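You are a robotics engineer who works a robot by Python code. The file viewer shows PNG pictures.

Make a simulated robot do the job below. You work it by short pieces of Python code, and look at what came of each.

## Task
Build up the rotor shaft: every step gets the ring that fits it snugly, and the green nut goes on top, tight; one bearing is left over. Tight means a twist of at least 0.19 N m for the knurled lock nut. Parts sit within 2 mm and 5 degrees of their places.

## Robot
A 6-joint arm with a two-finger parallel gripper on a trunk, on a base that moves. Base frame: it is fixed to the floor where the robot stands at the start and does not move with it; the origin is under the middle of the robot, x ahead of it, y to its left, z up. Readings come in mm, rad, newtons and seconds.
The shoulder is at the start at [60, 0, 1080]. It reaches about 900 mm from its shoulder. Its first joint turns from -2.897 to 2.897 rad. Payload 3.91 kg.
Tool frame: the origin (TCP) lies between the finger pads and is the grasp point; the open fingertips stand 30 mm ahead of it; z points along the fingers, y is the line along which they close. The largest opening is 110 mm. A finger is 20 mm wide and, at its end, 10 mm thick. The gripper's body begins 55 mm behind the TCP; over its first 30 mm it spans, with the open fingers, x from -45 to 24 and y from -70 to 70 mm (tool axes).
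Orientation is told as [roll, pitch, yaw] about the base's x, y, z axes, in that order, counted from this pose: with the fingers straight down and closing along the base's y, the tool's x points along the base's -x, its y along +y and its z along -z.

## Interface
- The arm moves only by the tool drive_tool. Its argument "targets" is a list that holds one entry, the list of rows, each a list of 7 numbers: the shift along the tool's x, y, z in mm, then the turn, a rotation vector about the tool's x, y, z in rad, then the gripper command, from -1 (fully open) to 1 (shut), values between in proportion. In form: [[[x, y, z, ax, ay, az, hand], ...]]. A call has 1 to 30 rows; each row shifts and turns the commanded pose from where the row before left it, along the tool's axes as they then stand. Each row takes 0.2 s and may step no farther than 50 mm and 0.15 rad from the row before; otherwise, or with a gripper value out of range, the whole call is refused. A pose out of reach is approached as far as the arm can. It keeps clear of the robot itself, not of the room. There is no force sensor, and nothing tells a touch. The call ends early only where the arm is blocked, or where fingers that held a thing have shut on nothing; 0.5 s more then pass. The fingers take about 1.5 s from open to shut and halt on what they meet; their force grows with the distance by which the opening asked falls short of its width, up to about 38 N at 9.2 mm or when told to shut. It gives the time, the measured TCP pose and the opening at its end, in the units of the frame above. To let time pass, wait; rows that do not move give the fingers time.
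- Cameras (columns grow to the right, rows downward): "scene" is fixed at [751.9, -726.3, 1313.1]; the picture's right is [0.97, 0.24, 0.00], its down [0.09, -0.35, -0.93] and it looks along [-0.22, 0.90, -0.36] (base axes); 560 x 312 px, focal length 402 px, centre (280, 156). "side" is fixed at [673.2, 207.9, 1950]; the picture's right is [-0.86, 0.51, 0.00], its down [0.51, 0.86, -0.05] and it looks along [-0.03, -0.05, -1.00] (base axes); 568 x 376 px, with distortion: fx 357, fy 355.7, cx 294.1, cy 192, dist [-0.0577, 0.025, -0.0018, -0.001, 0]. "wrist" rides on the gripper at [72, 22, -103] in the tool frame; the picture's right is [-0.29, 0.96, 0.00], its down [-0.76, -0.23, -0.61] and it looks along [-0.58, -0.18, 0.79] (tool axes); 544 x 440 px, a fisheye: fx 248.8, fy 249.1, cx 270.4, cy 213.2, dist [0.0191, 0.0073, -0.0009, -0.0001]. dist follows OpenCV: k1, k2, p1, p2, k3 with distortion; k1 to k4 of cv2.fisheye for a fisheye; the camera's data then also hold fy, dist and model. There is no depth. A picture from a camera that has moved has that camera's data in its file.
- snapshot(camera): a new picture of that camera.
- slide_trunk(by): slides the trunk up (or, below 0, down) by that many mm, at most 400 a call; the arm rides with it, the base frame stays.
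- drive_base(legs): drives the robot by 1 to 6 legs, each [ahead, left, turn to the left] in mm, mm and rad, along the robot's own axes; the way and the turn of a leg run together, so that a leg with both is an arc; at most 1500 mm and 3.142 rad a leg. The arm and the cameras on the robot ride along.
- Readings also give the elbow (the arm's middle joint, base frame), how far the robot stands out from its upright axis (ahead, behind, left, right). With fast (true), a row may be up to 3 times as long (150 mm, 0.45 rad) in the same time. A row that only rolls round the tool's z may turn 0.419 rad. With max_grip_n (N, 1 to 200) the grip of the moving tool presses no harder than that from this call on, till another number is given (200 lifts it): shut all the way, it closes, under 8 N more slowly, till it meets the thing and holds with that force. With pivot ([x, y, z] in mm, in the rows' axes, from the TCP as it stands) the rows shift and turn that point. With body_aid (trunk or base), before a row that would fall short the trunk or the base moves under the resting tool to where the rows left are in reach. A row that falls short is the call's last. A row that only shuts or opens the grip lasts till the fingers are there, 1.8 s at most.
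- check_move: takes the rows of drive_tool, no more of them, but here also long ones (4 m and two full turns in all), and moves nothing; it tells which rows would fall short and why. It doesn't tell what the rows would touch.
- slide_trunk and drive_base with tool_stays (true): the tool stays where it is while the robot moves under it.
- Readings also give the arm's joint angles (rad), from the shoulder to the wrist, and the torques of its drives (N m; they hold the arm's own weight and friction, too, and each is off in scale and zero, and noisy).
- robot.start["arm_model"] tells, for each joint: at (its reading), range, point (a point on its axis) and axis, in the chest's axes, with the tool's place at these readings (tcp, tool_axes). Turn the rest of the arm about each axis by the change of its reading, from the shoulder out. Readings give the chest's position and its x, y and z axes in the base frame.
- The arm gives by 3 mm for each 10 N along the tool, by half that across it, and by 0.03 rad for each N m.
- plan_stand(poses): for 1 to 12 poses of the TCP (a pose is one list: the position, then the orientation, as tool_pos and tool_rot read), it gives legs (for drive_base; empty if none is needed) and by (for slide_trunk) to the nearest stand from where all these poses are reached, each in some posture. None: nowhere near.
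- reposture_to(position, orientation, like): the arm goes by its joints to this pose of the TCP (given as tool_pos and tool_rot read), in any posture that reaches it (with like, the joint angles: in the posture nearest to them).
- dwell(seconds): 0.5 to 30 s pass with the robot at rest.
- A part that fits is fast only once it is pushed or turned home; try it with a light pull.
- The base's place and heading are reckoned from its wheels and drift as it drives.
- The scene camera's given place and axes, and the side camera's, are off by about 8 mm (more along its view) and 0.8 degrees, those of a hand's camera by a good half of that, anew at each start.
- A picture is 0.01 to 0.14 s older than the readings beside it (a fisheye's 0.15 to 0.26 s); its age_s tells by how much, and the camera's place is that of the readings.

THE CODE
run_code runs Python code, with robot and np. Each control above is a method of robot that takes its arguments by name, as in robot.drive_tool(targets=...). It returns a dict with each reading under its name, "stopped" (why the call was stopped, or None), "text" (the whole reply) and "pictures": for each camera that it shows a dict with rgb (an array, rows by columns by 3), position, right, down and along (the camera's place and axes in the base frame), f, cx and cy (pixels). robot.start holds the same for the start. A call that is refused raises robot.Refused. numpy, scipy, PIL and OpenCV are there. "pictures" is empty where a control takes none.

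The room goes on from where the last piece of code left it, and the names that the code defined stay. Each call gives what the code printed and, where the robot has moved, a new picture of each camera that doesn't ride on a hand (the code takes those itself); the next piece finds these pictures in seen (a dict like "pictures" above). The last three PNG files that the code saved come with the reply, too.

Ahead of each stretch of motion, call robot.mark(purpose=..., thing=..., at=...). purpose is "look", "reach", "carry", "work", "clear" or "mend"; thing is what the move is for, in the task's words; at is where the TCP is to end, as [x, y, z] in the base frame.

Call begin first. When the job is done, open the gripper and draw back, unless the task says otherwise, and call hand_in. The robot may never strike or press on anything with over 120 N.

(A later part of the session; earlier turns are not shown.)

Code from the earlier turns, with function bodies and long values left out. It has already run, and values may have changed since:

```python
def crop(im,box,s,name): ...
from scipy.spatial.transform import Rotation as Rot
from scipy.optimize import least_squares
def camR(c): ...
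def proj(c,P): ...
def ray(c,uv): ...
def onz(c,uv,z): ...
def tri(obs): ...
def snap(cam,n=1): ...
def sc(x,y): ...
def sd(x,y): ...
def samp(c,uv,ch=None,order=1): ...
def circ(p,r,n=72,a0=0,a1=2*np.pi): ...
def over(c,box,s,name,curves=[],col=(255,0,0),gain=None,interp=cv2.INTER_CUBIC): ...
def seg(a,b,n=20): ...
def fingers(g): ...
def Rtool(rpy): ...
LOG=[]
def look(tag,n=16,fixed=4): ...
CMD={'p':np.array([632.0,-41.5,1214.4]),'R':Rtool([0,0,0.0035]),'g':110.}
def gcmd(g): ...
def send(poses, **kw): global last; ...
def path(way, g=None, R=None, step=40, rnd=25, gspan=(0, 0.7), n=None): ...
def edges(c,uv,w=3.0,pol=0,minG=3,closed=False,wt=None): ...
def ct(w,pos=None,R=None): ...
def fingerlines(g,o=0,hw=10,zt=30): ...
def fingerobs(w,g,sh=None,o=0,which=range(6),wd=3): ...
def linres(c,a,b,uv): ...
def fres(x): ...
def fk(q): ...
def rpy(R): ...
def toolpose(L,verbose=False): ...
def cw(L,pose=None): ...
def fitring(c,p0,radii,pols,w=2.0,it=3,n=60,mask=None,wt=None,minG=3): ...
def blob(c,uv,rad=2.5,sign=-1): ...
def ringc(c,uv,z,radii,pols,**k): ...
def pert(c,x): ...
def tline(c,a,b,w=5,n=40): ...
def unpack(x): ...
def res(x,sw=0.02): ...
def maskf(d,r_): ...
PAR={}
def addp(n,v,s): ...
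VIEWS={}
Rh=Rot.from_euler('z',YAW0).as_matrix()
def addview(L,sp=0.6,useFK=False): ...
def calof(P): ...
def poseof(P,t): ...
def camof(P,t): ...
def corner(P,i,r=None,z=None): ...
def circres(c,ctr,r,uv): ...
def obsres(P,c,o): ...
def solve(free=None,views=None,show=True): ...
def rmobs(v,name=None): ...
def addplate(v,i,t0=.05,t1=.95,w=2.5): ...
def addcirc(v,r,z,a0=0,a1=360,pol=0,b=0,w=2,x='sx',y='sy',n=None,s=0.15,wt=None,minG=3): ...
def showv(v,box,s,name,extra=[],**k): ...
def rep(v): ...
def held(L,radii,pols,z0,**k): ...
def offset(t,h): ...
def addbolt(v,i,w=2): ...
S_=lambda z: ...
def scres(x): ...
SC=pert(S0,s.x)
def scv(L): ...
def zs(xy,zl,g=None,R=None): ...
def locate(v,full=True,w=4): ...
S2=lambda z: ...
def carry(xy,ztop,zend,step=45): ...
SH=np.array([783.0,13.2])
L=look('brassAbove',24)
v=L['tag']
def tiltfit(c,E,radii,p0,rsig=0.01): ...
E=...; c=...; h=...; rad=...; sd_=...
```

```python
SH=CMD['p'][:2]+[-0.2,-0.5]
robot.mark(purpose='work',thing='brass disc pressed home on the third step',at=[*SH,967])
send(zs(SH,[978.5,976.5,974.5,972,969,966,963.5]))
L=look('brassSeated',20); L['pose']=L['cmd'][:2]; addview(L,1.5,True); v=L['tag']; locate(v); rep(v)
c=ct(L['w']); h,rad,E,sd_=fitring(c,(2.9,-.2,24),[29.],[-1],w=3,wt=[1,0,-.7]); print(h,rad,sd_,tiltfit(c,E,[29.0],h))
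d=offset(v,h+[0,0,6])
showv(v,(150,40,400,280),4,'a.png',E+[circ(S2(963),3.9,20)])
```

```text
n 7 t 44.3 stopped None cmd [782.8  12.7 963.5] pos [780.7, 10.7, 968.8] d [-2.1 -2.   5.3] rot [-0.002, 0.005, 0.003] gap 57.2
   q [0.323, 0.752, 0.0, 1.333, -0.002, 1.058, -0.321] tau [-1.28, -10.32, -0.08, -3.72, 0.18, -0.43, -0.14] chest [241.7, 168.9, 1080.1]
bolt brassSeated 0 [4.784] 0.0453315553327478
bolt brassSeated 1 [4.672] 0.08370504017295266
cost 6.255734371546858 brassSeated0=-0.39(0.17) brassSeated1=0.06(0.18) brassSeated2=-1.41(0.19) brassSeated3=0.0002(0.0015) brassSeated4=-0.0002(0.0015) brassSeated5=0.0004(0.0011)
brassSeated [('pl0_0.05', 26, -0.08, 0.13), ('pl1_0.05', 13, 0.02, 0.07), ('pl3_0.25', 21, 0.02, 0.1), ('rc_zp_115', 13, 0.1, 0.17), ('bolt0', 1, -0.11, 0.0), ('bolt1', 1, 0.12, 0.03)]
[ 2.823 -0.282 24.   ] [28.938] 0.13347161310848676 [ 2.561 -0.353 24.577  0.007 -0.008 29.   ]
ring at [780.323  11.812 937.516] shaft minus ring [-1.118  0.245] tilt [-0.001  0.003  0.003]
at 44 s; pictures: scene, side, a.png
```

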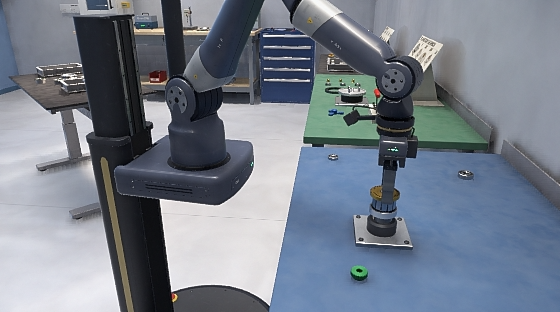

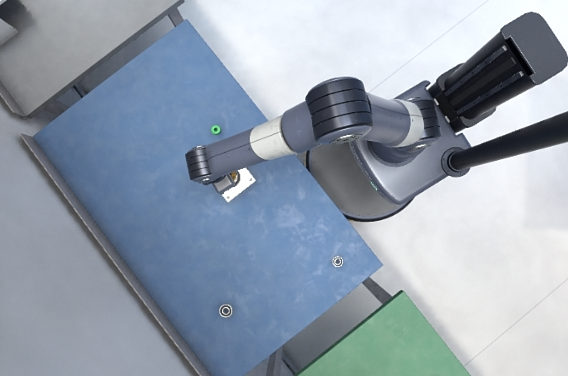

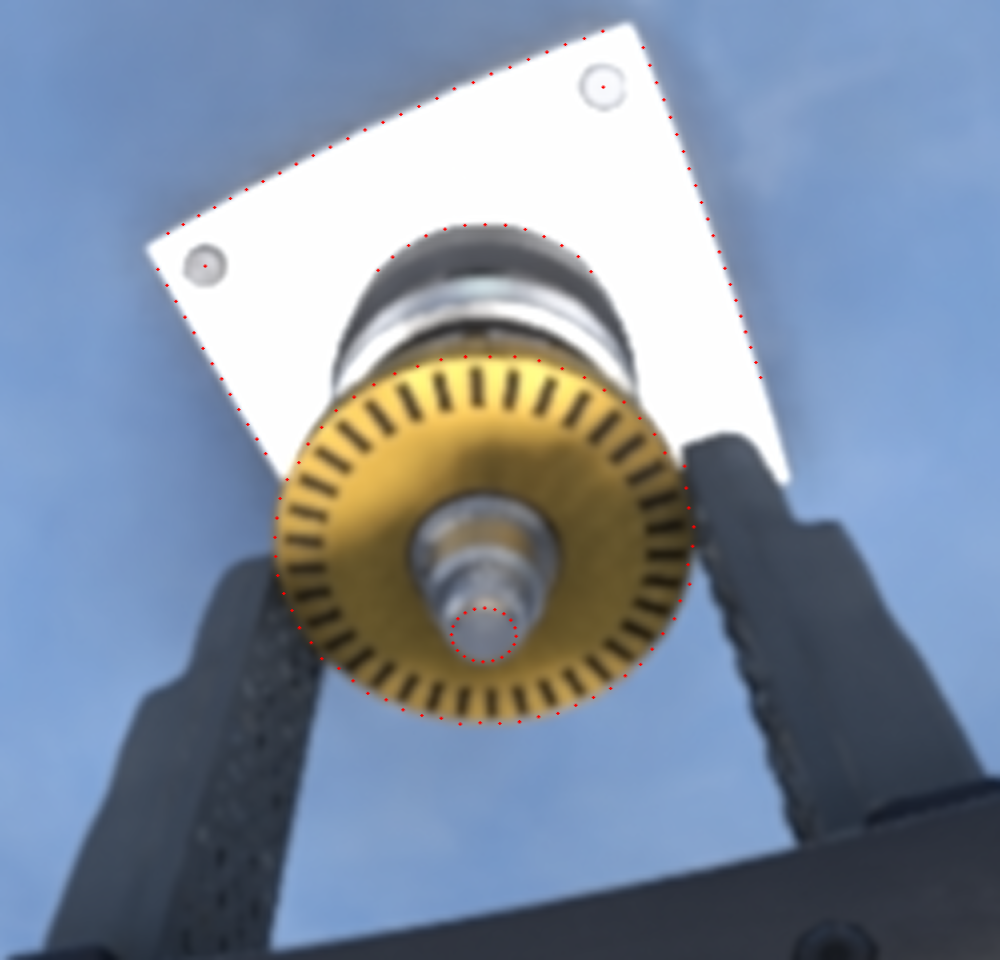

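```python
robot.mark(purpose='clear',thing='brass disc on the rotor shaft',at=[*SH,968.5])
send(zs(SH,[968.5])+zs(SH,[968.5],g=72.))
robot.mark(purpose='reach',thing='small bearing (ring for the top step)',at=[633,397,905])
send(path([(*SH,1025),(633,397,1000),(633,397,905)],g=54,gspan=(0.35,1),step=48,rnd=[30,100]))
L=look('aboveSmall',24); L['pose']=L['cmd'][:2]; toolpose(L,True); addview(L); v=L['tag']
c=camof(PAR,v)
over(L['w'],(0,0,544,300),2,'a.png')
over(L['w'],(220,105,320,205),9,'b.png')
over(scv(L),(360,175,410,245),13,'c.png',[circ(S2(943),29,48),circ(S2(937),29,24,np.pi,2*np.pi)])
```

```text
n 2 t 45.0 stopped None cmd [782.8  12.7 968.5] pos [780.0, 9.7, 968.1] d [-2.8 -3.  -0.4] rot [-0.001, 0.006, 0.003] gap 72.1
   q [0.323, 0.752, 0.0, 1.337, -0.002, 1.058, -0.323] tau [-1.7, -16.75, -0.13, -5.84, 0.07, -0.11, -0.08] chest [243.1, 167.4, 1078.9]
n 16 t 49.2 stopped None cmd [633. 397. 905.] pos [629.3, 395.9, 904.5] d [-3.7 -1.1 -0.5] rot [-0.004, 0.004, 0.005] gap 54.2
   q [-0.6, 0.668, 0.0, 1.761, -0.002, 0.716, 0.602] tau [-1.38, -13.45, -0.37, -3.94, 0.14, -0.18, -0.09] chest [242.4, 170.0, 1080.3]
cam [628.735 395.977 903.003] [-0.005  0.006  0.005] read [629.3 395.9 904.5] [-0.004  0.004  0.005] fk [630.017 395.713 905.659] [-0.004  0.002  0.003] fk chest [ 388.508  224.527 -174.184] [-0.003  0.002 -0.   ]
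at 49 s; pictures: scene, side, a.png, b.png, c.png
```

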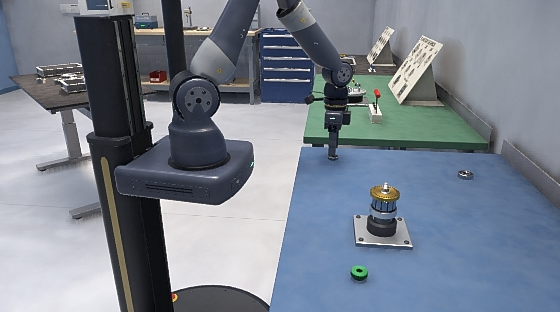

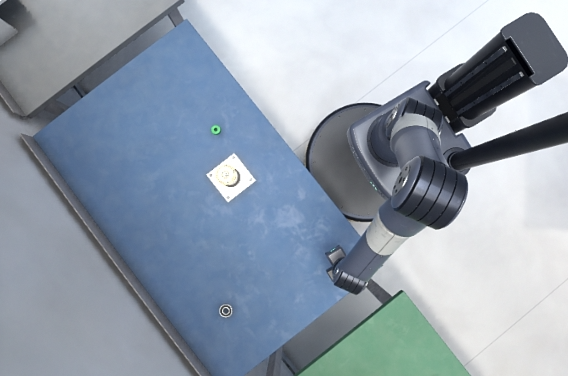

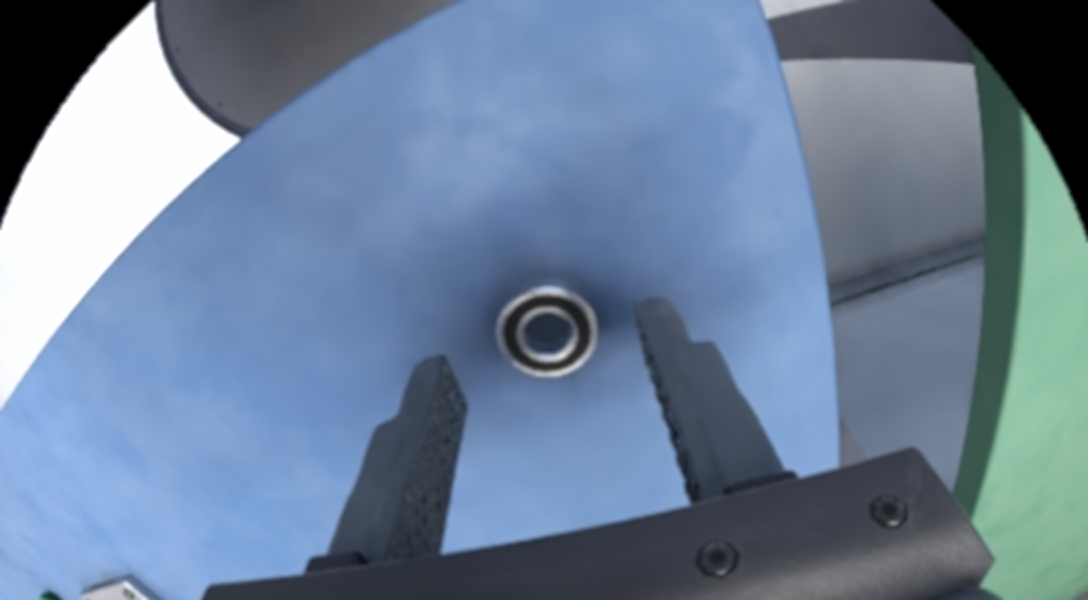

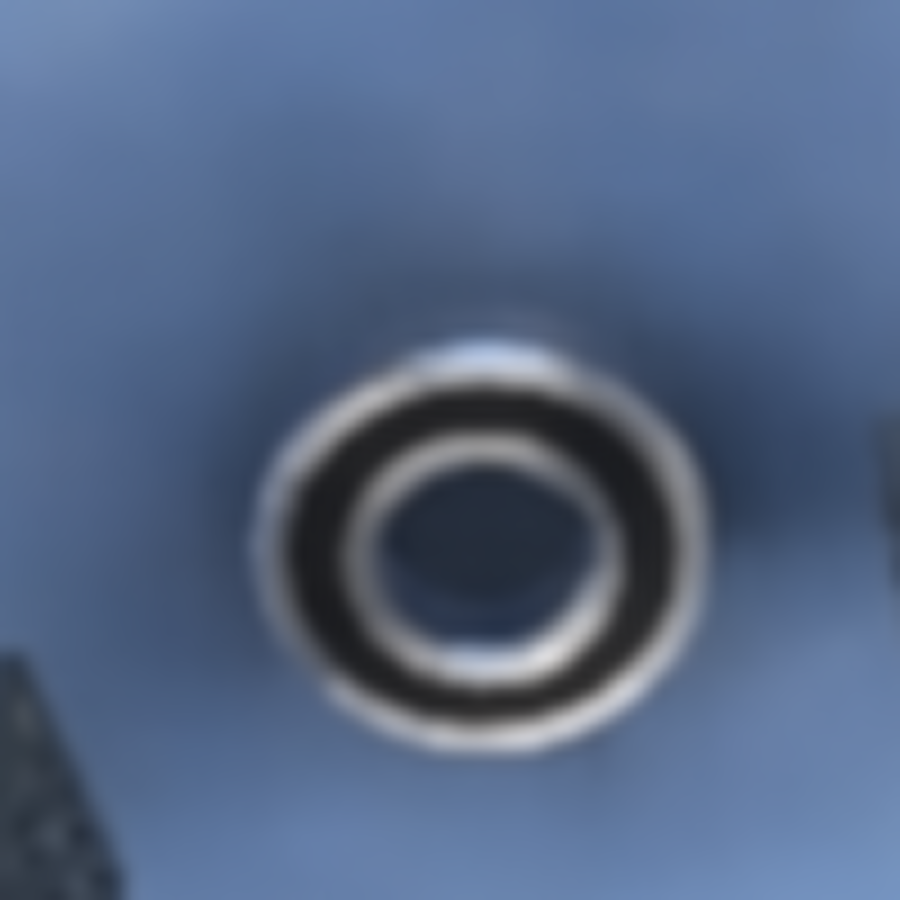

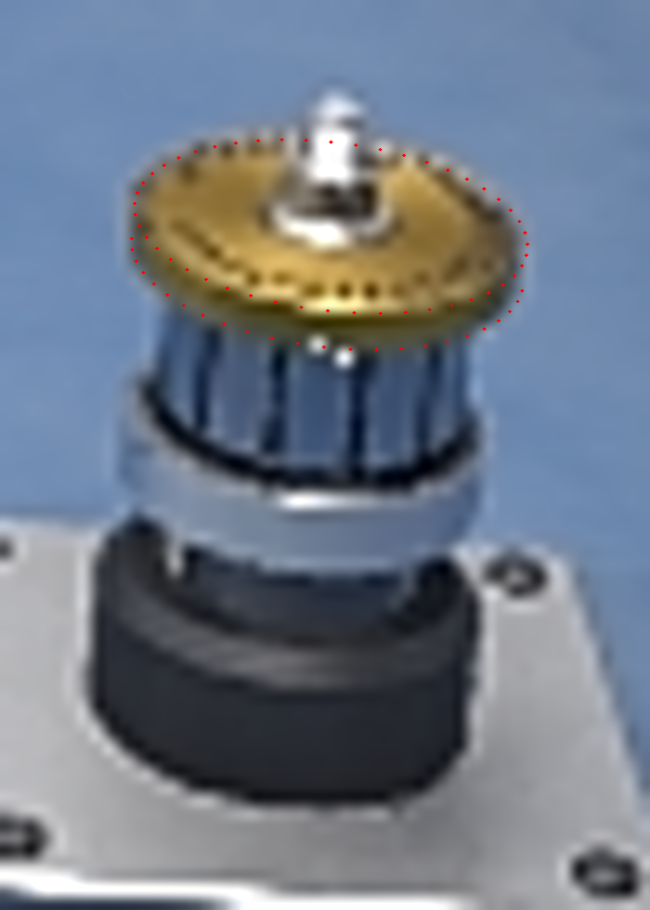

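```python
for z in (856,857,858,859,860):
    p,rad,E,sd_=fitring(c,onz(c,[(273,166)],z)[0],[7.5,9.7,13.8,16],[1,-1,1,-1],w=2); print(p,rad,sd_)
# width of the top step from the close view
cc=camof(PAR,'bigSeated'); ax=np.array([780.0,11.9]); dv=ax-cc['position'][:2]; lat=np.array([-dv[1],dv[0]])/np.linalg.norm(dv)
for nm,r0,z0,z1 in [('step4',7,948.5,951),('step3',9.5,940,942),('step2',12,925,932),('thread',4.8,959,961)]:
    ws=[]
    for sg in(-1,1):
        e=edges(cc,proj(cc,seg((*(ax+sg*r0*lat),z0),(*(ax+sg*r0*lat),z1),6)),2.5,minG=1.5); d=ray(cc,e)[:,:2]; d/=np.linalg.norm(d,axis=1,keepdims=True)
        ws.append(np.median(np.abs(d[:,0]*dv[1]-d[:,1]*dv[0])))
    print(nm,ws,sum(ws))
over(cc,(240,195,310,272),12,'b.png',[circ((*ax,z),r_,40) for r_,z in [(7.25,952.5),(9.75,943.5)]])
```

```text
[635.171 396.735 856.   ] [ 7.607 10.123 13.817 16.34 ] 0.12144921156950517
[634.689 396.87  857.   ] [ 7.554 10.053 13.721 16.226] 0.120741630691926
[634.208 397.005 858.   ] [ 7.501  9.983 13.625 16.113] 0.12003237067757411
[633.726 397.14  859.   ] [ 7.449  9.913 13.53  16.   ] 0.11932242279322658
[633.244 397.276 860.   ] [ 7.396  9.843 13.434 15.887] 0.11861145087153346
step4 [np.float64(7.677435883503367), np.float64(7.7688937498786865)] 15.446329633382053
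step3 [np.float64(9.320214342727411), np.float64(10.410437622421977)] 19.730651965149388
step2 [np.float64(12.620139392439333), np.float64(12.610252520198895)] 25.230391912638225
thread [np.float64(5.000748401643172), np.float64(4.036594246479243)] 9.037342648122415
at 49 s; pictures: b.png
```

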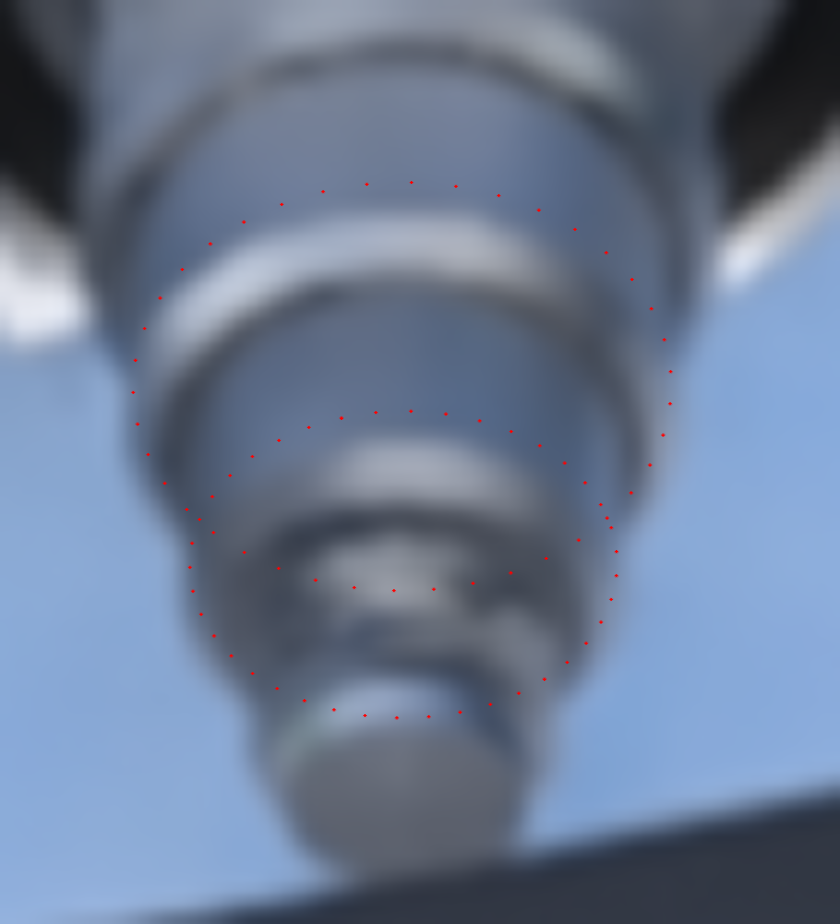

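```python
robot.mark(purpose='reach',thing='small bearing (ring for the top step)',at=[633.8,397.1,881.5])
send(path([(633.8,397.1,881.5)],step=12))
L=look('atSmall',12,0); L['pose']=L['cmd'][:2]; addview(L)
RS=[7.48,9.96,13.6,16.08]
c=ct(L['w']); h,rad,E,sd_=held(L,RS,[1,-1,1,-1],23,w=3); print(h,rad,sd_)
if np.hypot(*h[:2])<2.2 and sd_<0.25 and 21<h[2]<25:
    send([(CMD['p'],CMD['R'],0.)])
    L=look('gripSmall',20,0); L['pose']=L['cmd'][:2]; c=ct(L['w'])
    for z in (22,23,24):
        p,rad,E,sd_=fitring(c,(0,0,z),RS,[1,-1,1,-1],w=3); print(p,rad,sd_)
over(c,(200,140,350,260),6,'a.png',E)
```

```text
n 3 t 50.2 stopped None cmd [633.8 397.1 881.5] pos [631.8, 395.0, 879.7] d [-2.  -2.1 -1.8] rot [-0.006, 0.004, 0.005] gap 54.2
   q [-0.595, 0.728, 0.0, 1.763, -0.002, 0.654, 0.597] tau [-1.79, -13.97, -0.18, -3.99, 0.07, -0.14, -0.09] chest [242.5, 170.1, 1080.3]
[-0.431  2.972 24.855] [ 7.346  9.924 13.762 16.088] 0.12358721317989563
at 50 s; pictures: scene, side, a.png
```

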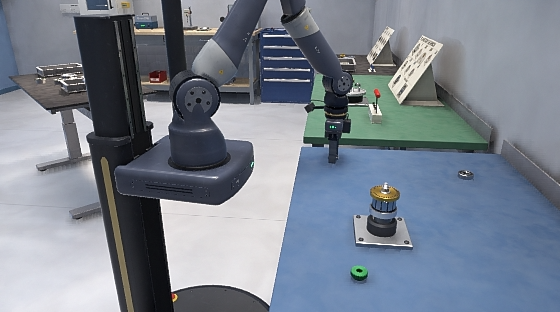

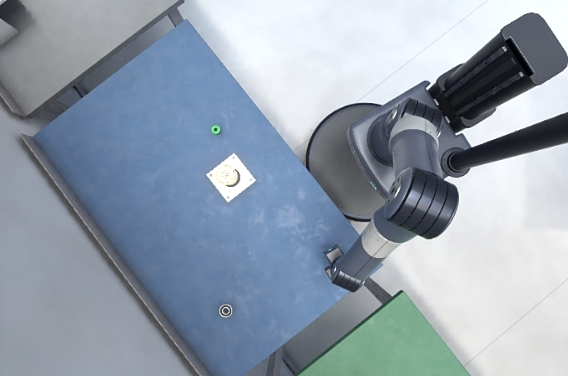

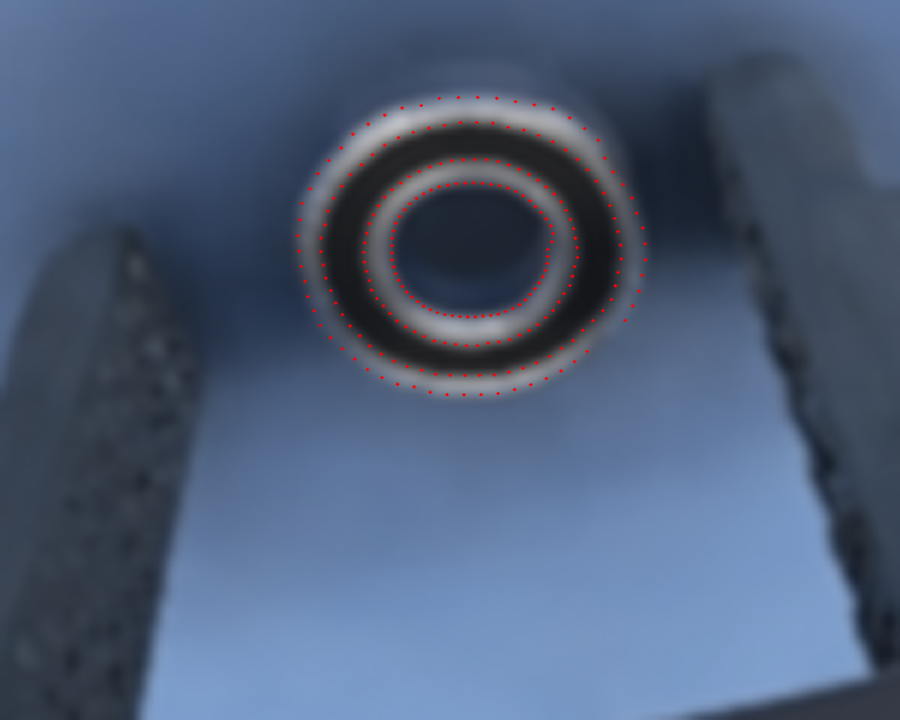

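```python
pg=CMD['p']+[0,2.3,0]
robot.mark(purpose='reach',thing='small bearing (ring for the top step)',at=list(pg))
send([(pg,CMD['R'],0.),(pg,CMD['R'],0.)])
L=look('gripSmall',20,0); L['pose']=L['cmd'][:2]; c=ct(L['w'])
for z in (21,22,23,24):
    p,rad,E,sd_=fitring(c,(0.5,0,z),RS,[1,-1,1,-1],w=2.5); print(p,rad,sd_)
over(c,(200,140,350,260),6,'a.png',E)
```

```text
n 2 t 51.2 stopped None cmd [633.8 399.4 881.5] pos [631.6, 396.2, 881.2] d [-2.2 -3.2 -0.3] rot [-0.001, -0.002, 0.004] gap 30.8
   q [-0.602, 0.726, 0.0, 1.763, 0.0, 0.653, 0.602] tau [-1.89, -13.25, -0.35, -4.12, 0.0, -0.07, -0.05] chest [242.4, 170.0, 1080.3]
[ 0.613  0.291 21.   ] [ 7.316  9.705 13.411 15.808] 0.1544500283830761
[ 0.036  0.128 22.   ] [ 7.38   9.789 13.527 15.945] 0.15557798538029743
[-0.541 -0.035 23.   ] [ 7.443  9.872 13.642 16.081] 0.15670775441680895
[-1.117 -0.198 24.   ] [ 7.506  9.956 13.758 16.217] 0.1578888024636047
at 51 s; pictures: scene, side, a.png
```

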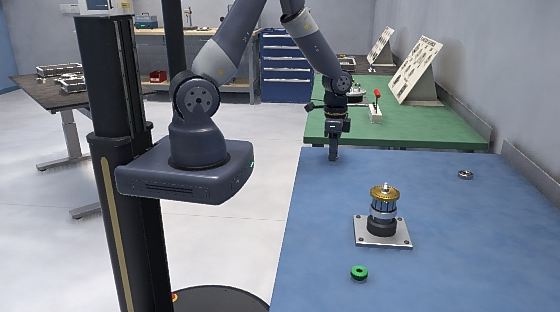

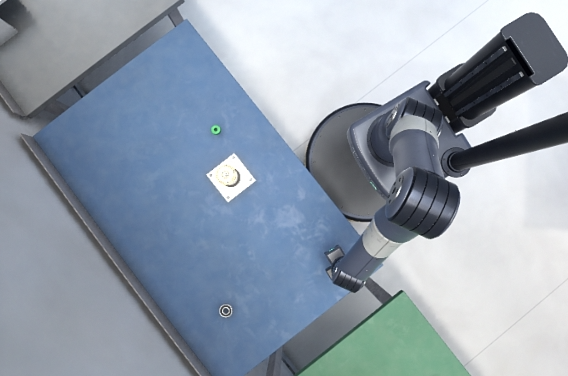

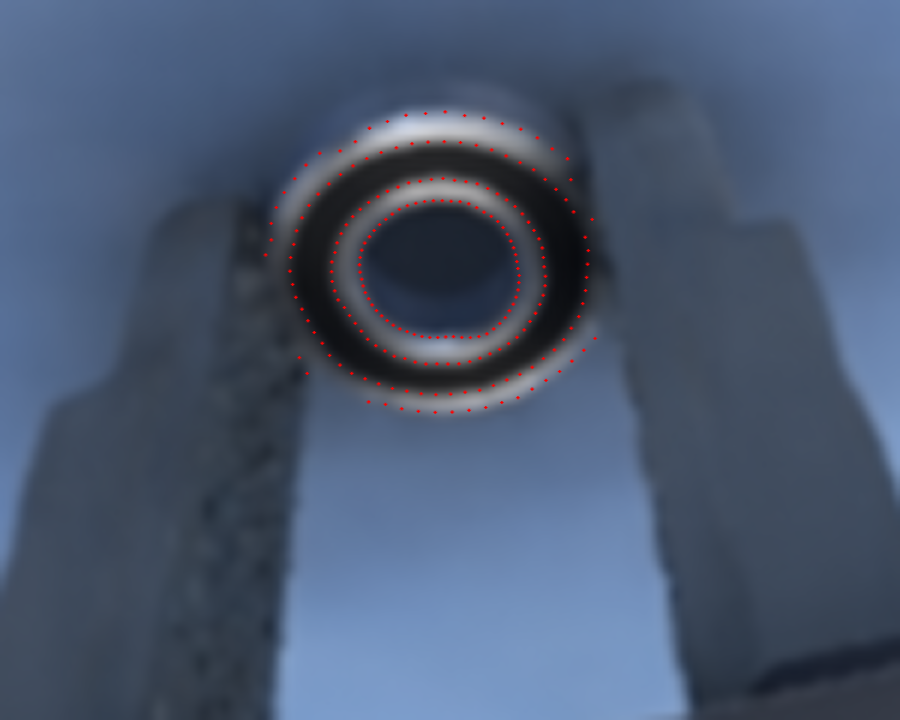

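```python
SH=np.array([779.6,12.8])
robot.mark(purpose='carry',thing='small bearing onto the top step of the rotor shaft',at=[*SH,991.5])
send(carry(SH,1012,991.5))
L=look('smallAbove',24); L['pose']=L['cmd'][:2]; toolpose(L,True); addview(L,1.0); v=L['tag']; locate(v); rep(v)
c=ct(L['w']); h,rad,E,sd_=fitring(c,(-.5,0,23),RS[1:3],[-1,1],w=2.5); print(h,rad,sd_)
d=offset(v,h+[0,0,9])
showv(v,(150,40,400,280),4,'a.png',E+[circ(S2(963),3.9,20)])
```

```text
n 19 t 56.0 stopped None cmd [779.6  12.8 991.5] pos [777.1, 12.0, 993.0] d [-2.5 -0.8  1.5] rot [0.001, 0.0, 0.004] gap 30.8
   q [0.323, 0.707, 0.0, 1.333, 0.0, 1.101, -0.323] tau [-1.12, -16.06, -0.02, -6.13, 0.21, -0.04, -0.14] chest [243.8, 168.0, 1078.6]
cam [776.445  13.304 991.128] [-0.001  0.003  0.006] read [777.1  12.  993. ] [0.001 0.    0.004] fk [777.998  11.159 991.05 ] [-0.     0.     0.004] fk chest [ 533.721 -158.7    -87.085] [-0.    -0.001  0.   ]
bolt smallAbove 0 [4.687] 0.08640264737446657
bolt smallAbove 1 [4.513] 0.05705544598750789
cost 6.926291960442716 smallAbove0=1.03(0.20) smallAbove1=0.49(0.21) smallAbove2=-1.89(0.22) smallAbove3=0.0005(0.0014) smallAbove4=-0.0005(0.0015) smallAbove5=-0.0005(0.0011)
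smallAbove [('pl0_0.05', 26, -0.11, 0.11), ('pl1_0.05', 13, 0.06, 0.06), ('pl3_0.25', 21, 0.02, 0.08), ('rc_zp_115', 13, 0.1, 0.12), ('bolt0', 1, 0.05, 0.04), ('bolt1', 1, 0.01, 0.02)]
[-1.007  0.093 23.   ] [ 9.638 14.37 ] 0.35664784945393624
ring at [781.64   13.414 957.613] shaft minus ring [-2.434 -1.357] tilt [ 0.001 -0.     0.003]
at 56 s; pictures: scene, side, a.png
```

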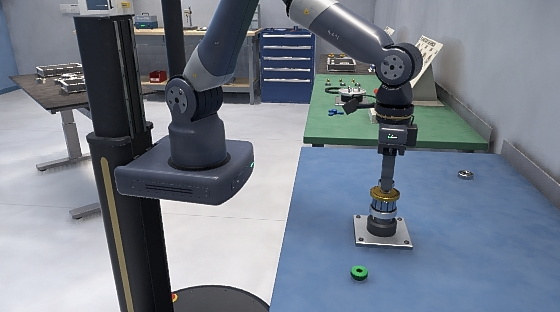

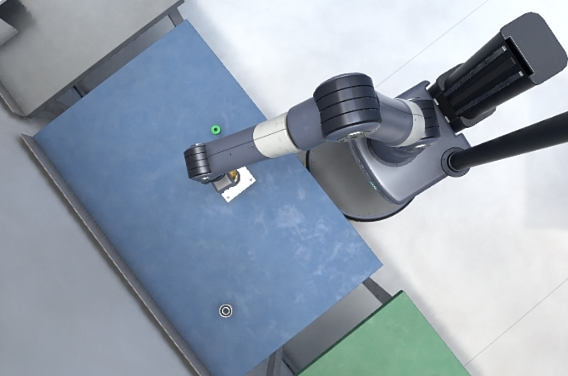

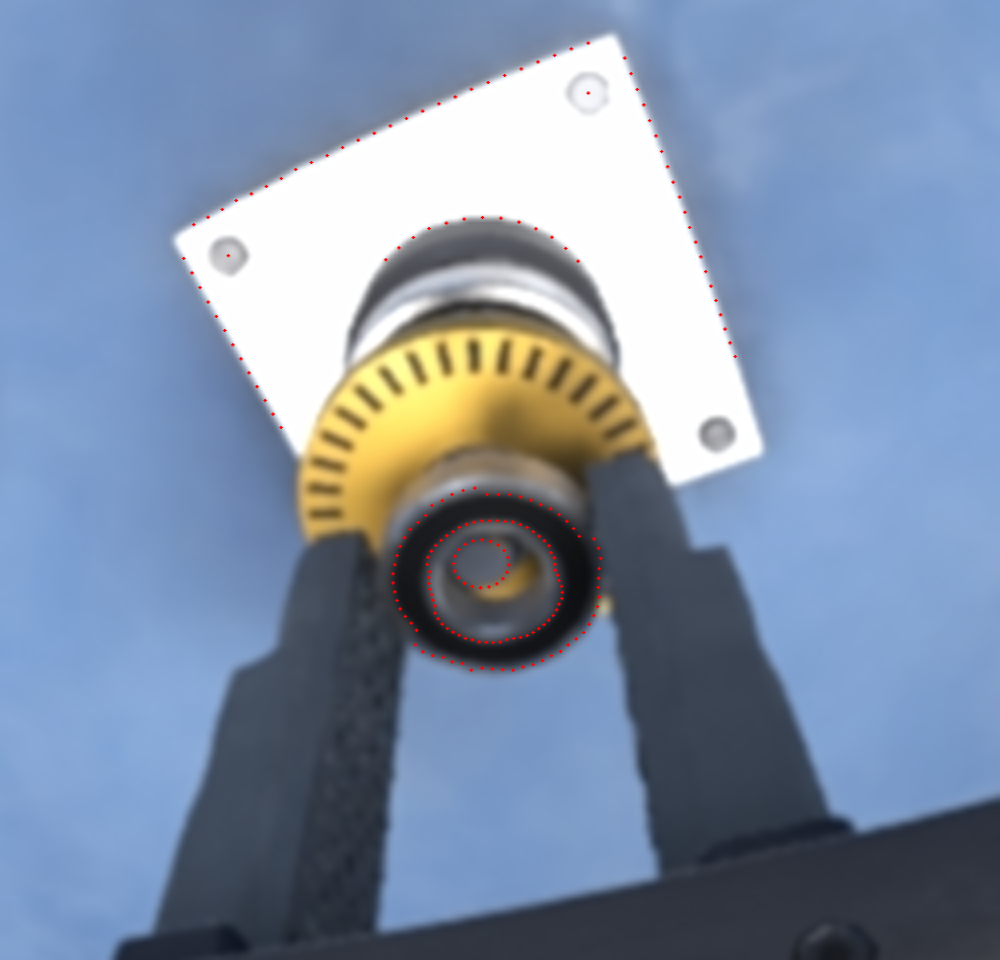

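```python
h,rad,E,sd_=fitring(c,(-.5,0,23),RS[1:2],[-1],w=2.5); print(h,rad,sd_)
SH=CMD['p'][:2]+[-1.0,-1.4]
robot.mark(purpose='work',thing='small bearing pressed home on the top step',at=[*SH,978.9])
send(zs(SH,[990.5,989,987,985,982,979,976,973.5]))
L=look('smallSeated',20); L['pose']=L['cmd'][:2]; addview(L,1.5,True); v=L['tag']; locate(v); rep(v)
c=ct(L['w']); h,rad,E,sd_=fitring(c,(-.5,0,23),RS[1:2],[-1],w=2.5); print(h,rad,sd_)
d=offset(v,h+[0,0,9])
showv(v,(190,100,360,260),6,'a.png',E+[circ(S2(963),3.9,20)])
```

```text
[-0.747 -0.085 23.   ] [9.745] 0.1270398001744546
n 8 t 57.7 stopped None cmd [778.6  11.4 973.5] pos [776.8, 10.9, 979.4] d [-1.8 -0.5  5.9] rot [-0.003, -0.004, 0.004] gap 30.8
   q [0.325, 0.724, 0.0, 1.346, -0.003, 1.068, -0.323] tau [-2.17, -8.84, -0.12, -2.35, 0.21, -0.15, 0.01] chest [242.7, 168.4, 1079.1]
bolt smallSeated 0 [4.715] 0.07778294137468045
bolt smallSeated 1 [4.602] 0.06091840535507709
cost 3.225245815163785 smallSeated0=0.39(0.18) smallSeated1=-0.13(0.19) smallSeated2=-0.18(0.21) smallSeated3=0.0003(0.0015) smallSeated4=-0.0002(0.0015) smallSeated5=-0.0001(0.0011)
smallSeated [('pl0_0.05', 26, -0.05, 0.08), ('pl1_0.05', 13, 0.01, 0.09), ('pl3_0.25', 21, -0.02, 0.08), ('rc_zp_115', 13, 0.06, 0.1), ('bolt0', 1, -0.03, 0.02), ('bolt1', 1, -0.0, 0.01)]
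[-0.698 -0.137 23.   ] [9.817] 0.053162984112898215
ring at [780.363  11.903 946.158] shaft minus ring [-1.157  0.154] tilt [-0.003 -0.002  0.003]
at 58 s; pictures: scene, side, a.png
```

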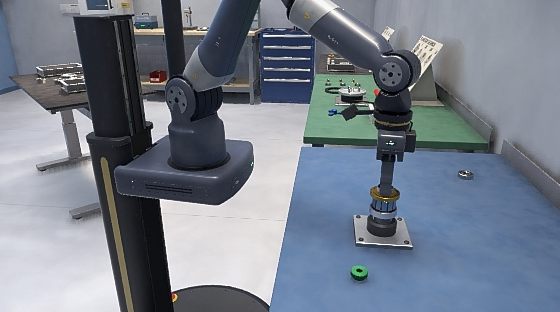

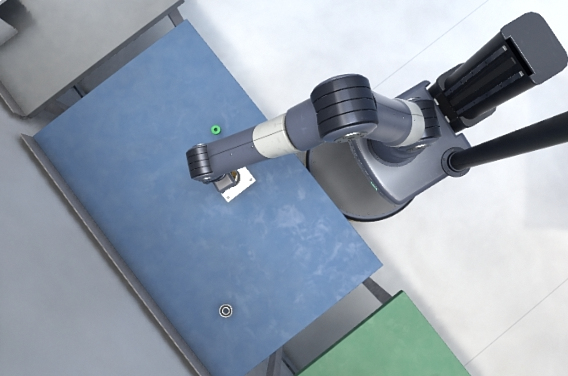

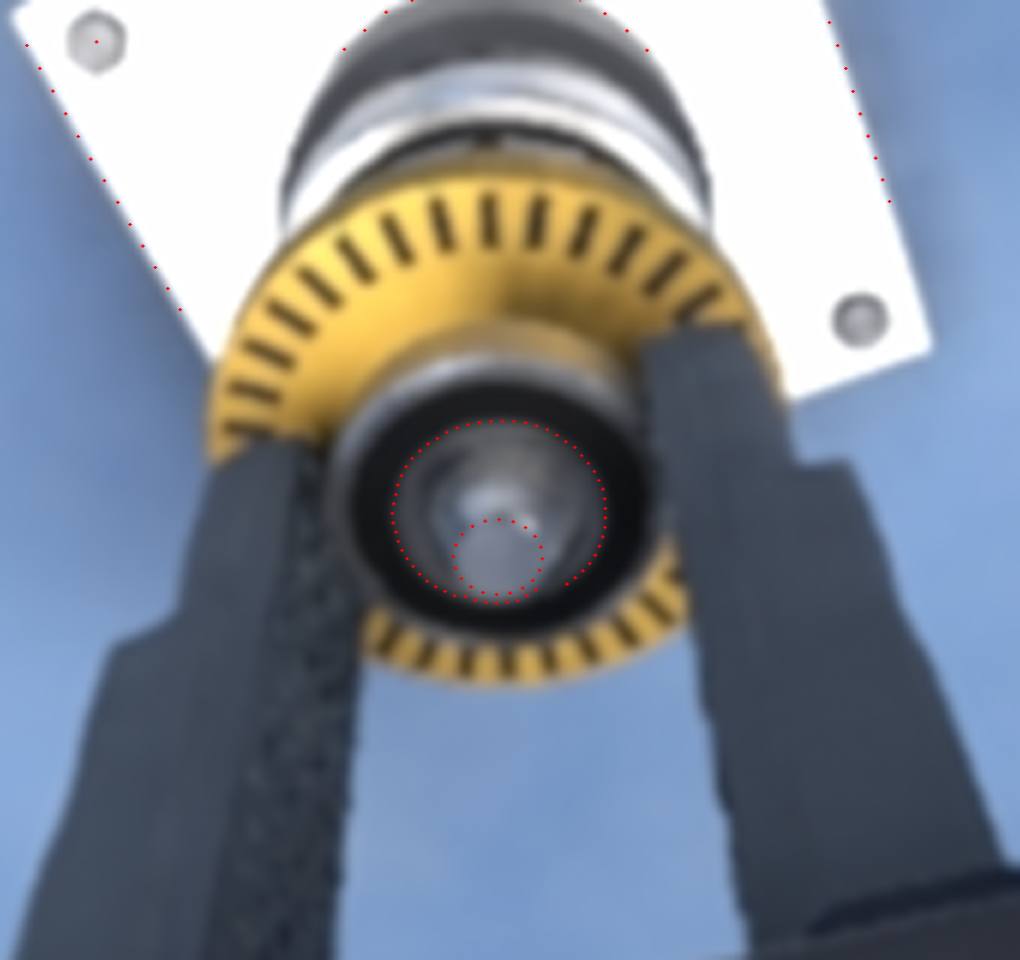

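```python
robot.mark(purpose='clear',thing='small bearing on the rotor shaft',at=[*SH,979.5])
send(zs(SH,[979.5])+zs(SH,[979.5],g=52.))
robot.mark(purpose='reach',thing='green knurled lock nut',at=[746,-139.5,908])
send(path([(*SH,1022),(746,-139.5,1012),(746,-139.5,908)],R=Rtool([0,0,1.25]),step=40,rnd=[20,70]))
L=look('aboveNut',24); L['pose']=L['cmd'][:2]; toolpose(L,True); addview(L); v=L['tag']
c=camof(PAR,v)
over(L['w'],(0,0,544,300),2,'a.png')
over(L['w'],(220,105,320,205),9,'b.png')
over(scv(L),(360,175,410,245),13,'c.png',[circ(S2(955),16,36)])
```

```text
n 2 t 58.6 stopped None cmd [778.6  11.4 979.5] pos [775.2, 9.6, 979.2] d [-3.4 -1.8 -0.3] rot [-0.003, -0.002, 0.004] gap 51.8
   q [0.326, 0.721, 0.0, 1.351, -0.003, 1.066, -0.325] tau [-1.64, -15.61, -0.07, -6.25, 0.1, -0.08, -0.08] chest [243.5, 169.1, 1079.8]
n 13 t 61.7 stopped None cmd [ 746.  -139.5  908. ] pos [743.9, -142.5, 909.3] d [-2.1 -3.   1.3] rot [-0.001, 0.005, 1.252] gap 51.8
   q [0.616, 0.927, 0.0, 1.22, -0.003, 0.993, -1.864] tau [-1.92, -18.15, -0.23, -6.03, -0.03, -0.06, -0.09] chest [243.5, 168.6, 1079.9]
cam [ 742.691 -140.323  908.31 ] [-0.001  0.004  1.255] read [ 743.9 -142.5  909.3] [-0.001  0.005  1.252] fk [ 743.645 -141.32   908.939] [0.    0.003 1.253] fk chest [ 499.207 -311.736 -170.387] [-0.001  0.003  1.25 ]
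at 62 s; pictures: scene, side, a.png, b.png, c.png
```

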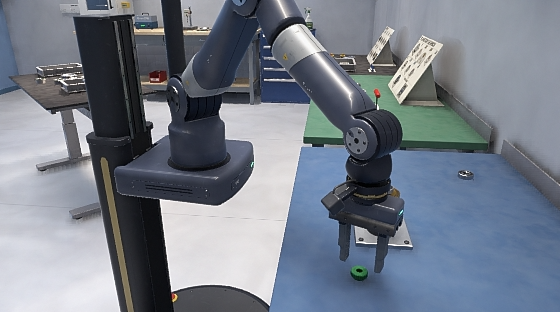

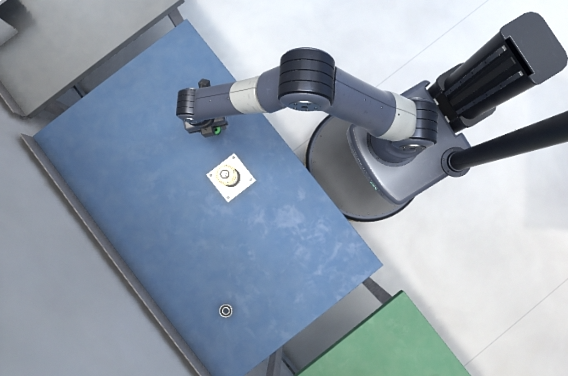

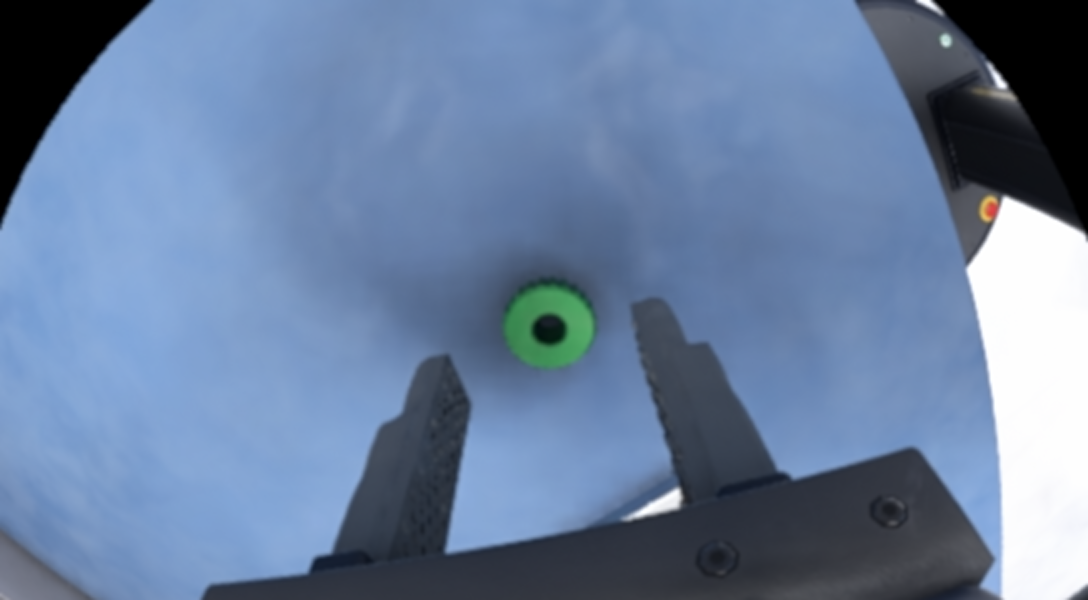

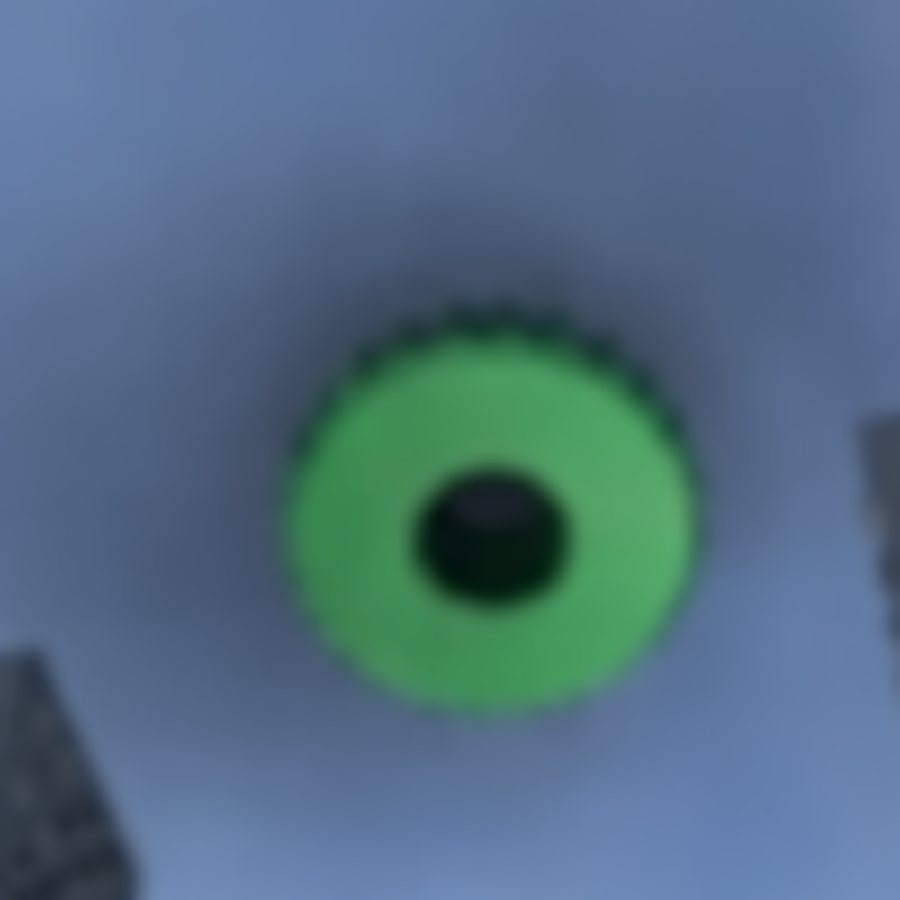

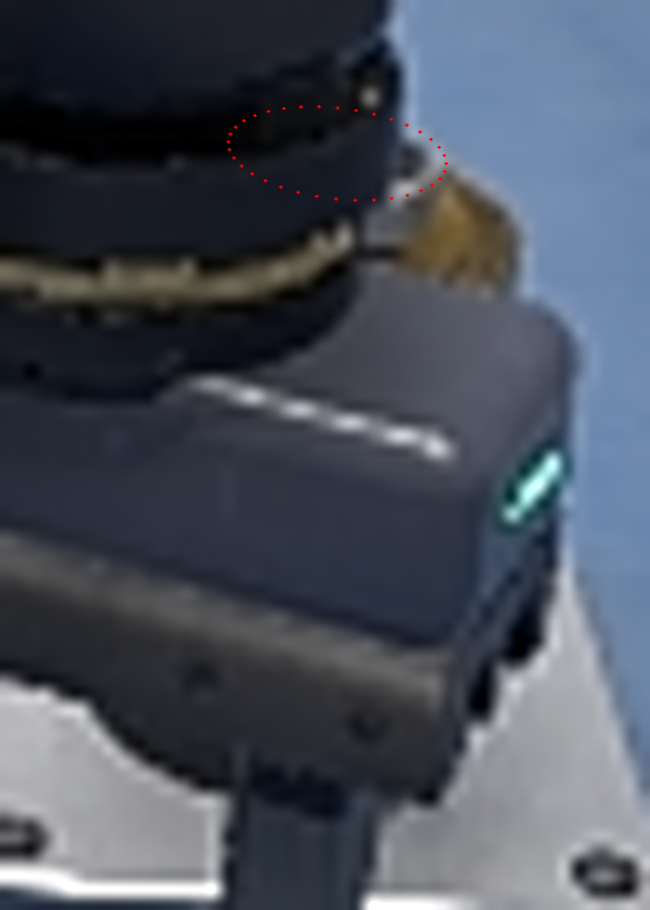

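```python
GW=[-.3,1,-.5]
for z in (860,862,864):
    p,rad,E,sd_=fitring(c,onz(c,[(274,164.5)],z)[0],[5.3,14.2],[1,-1],w=2.5,wt=GW); p1,rad1,E1,sd1=fitring(c,p,[5.3],[1],w=2.5,wt=GW)
    e=edges(c,proj(c,circ(p1-[0,0,14],5.3,8,np.radians(25),np.radians(90))),3,-1,minG=.5,wt=[.5,0,.5])
    zb=least_squares(lambda x:circres(c,np.r_[p1[:2],x[0]],rad1[0],e),[849]).x
    print(p,rad,sd_,p1,rad1,zb)
p=fitring(c,onz(c,[(274,164.5)],862)[0],[5.3],[1],w=2.5,wt=GW)[0]; pp,R=poseof(PAR,v)
over(scv(L),(330,240,395,290),16,'c.png',[circ(p,14.5,30),circ(p-[0,0,14],14.5,15,np.pi,2*np.pi)]+[f@R.T+pp for f in fingers(52)])
over(SC,(345,260,375,290),25,'b.png',gain=.7)
```

```text
[ 744.984 -139.054  860.   ] [ 5.33  14.487] 0.14454932739640114 [ 745.051 -138.834  860.   ] [5.353] [846.755]
[ 744.451 -139.869  862.   ] [ 5.256 14.286] 0.1429552237449947 [ 744.516 -139.652  862.   ] [5.278] [848.938]
[ 743.917 -140.684  864.   ] [ 5.181 14.084] 0.14135823684109994 [ 743.982 -140.469  864.   ] [5.203] [851.12]
at 62 s; pictures: c.png, b.png
```

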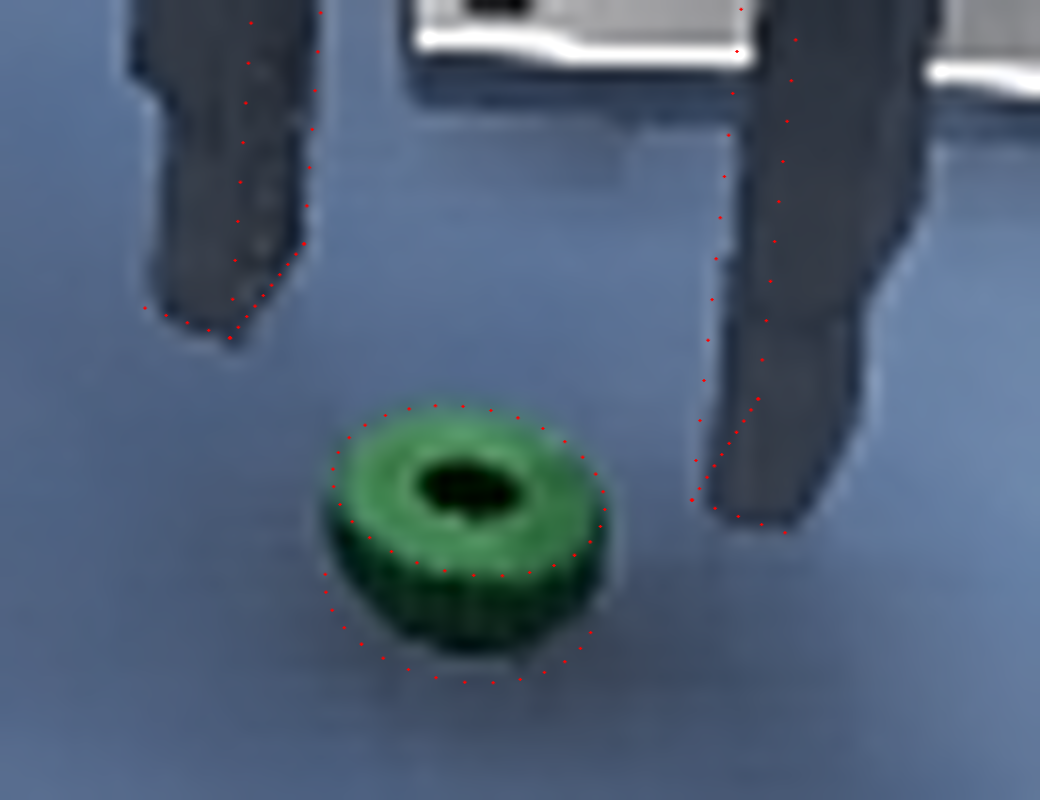

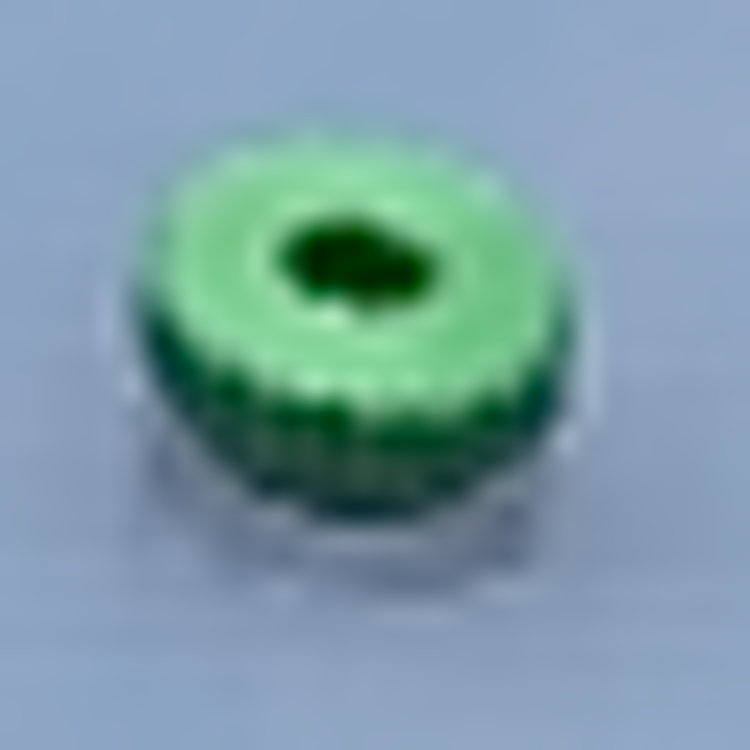

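```python
robot.mark(purpose='reach',thing='green knurled lock nut',at=[744.4,-139.8,882])
send(path([(744.4,-139.8,882)],step=12))
L=look('atNut',16,0); L['pose']=L['cmd'][:2]; addview(L); toolpose(L,True)
c=ct(L['w'])
for z in (18,19,20,21):
    p,rad,E,sd_=fitring(c,(0,0,z),[5.26,14.28],[1,-1],w=3,wt=GW); p1,rad1,E1,sd1=fitring(c,p,[5.3],[1],w=2.5,wt=GW); print(p,rad,sd_,p1,rad1)
over(c,(200,140,350,260),6,'a.png',E)
```

```text
n 4 t 62.8 stopped None cmd [ 744.4 -139.8  882. ] pos [740.7, -141.8, 880.5] d [-3.7 -2.  -1.5] rot [-0.001, 0.005, 1.25] gap 51.8
   q [0.618, 0.97, 0.0, 1.232, -0.003, 0.935, -1.866] tau [-1.37, -18.92, -0.3, -5.34, 0.05, -0.2, -0.15] chest [243.5, 168.6, 1079.9]
cam [ 740.553 -141.674  880.805] [-0.001  0.004  1.254] read [ 740.7 -141.8  880.5] [-0.001  0.005  1.25 ] fk [ 742.153 -141.563  882.703] [-0.003  0.003  1.253] fk chest [ 497.738 -311.983 -196.624] [-0.004  0.004  1.25 ]
[ 0.98 -0.02 18.  ] [ 5.086 14.075] 0.1480736010939112 [ 0.759 -0.039 18.   ] [5.132]
[ 0.391 -0.19  19.   ] [ 5.131 14.199] 0.14915074136253148 [ 0.168 -0.209 19.   ] [5.177]
[-0.198 -0.36  20.   ] [ 5.176 14.323] 0.15023704371084046 [-0.423 -0.379 20.   ] [5.223]
[-0.787 -0.53  21.   ] [ 5.221 14.447] 0.15129830417924683 [-1.014 -0.549 21.   ] [5.268]
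at 63 s; pictures: scene, side, a.png
```

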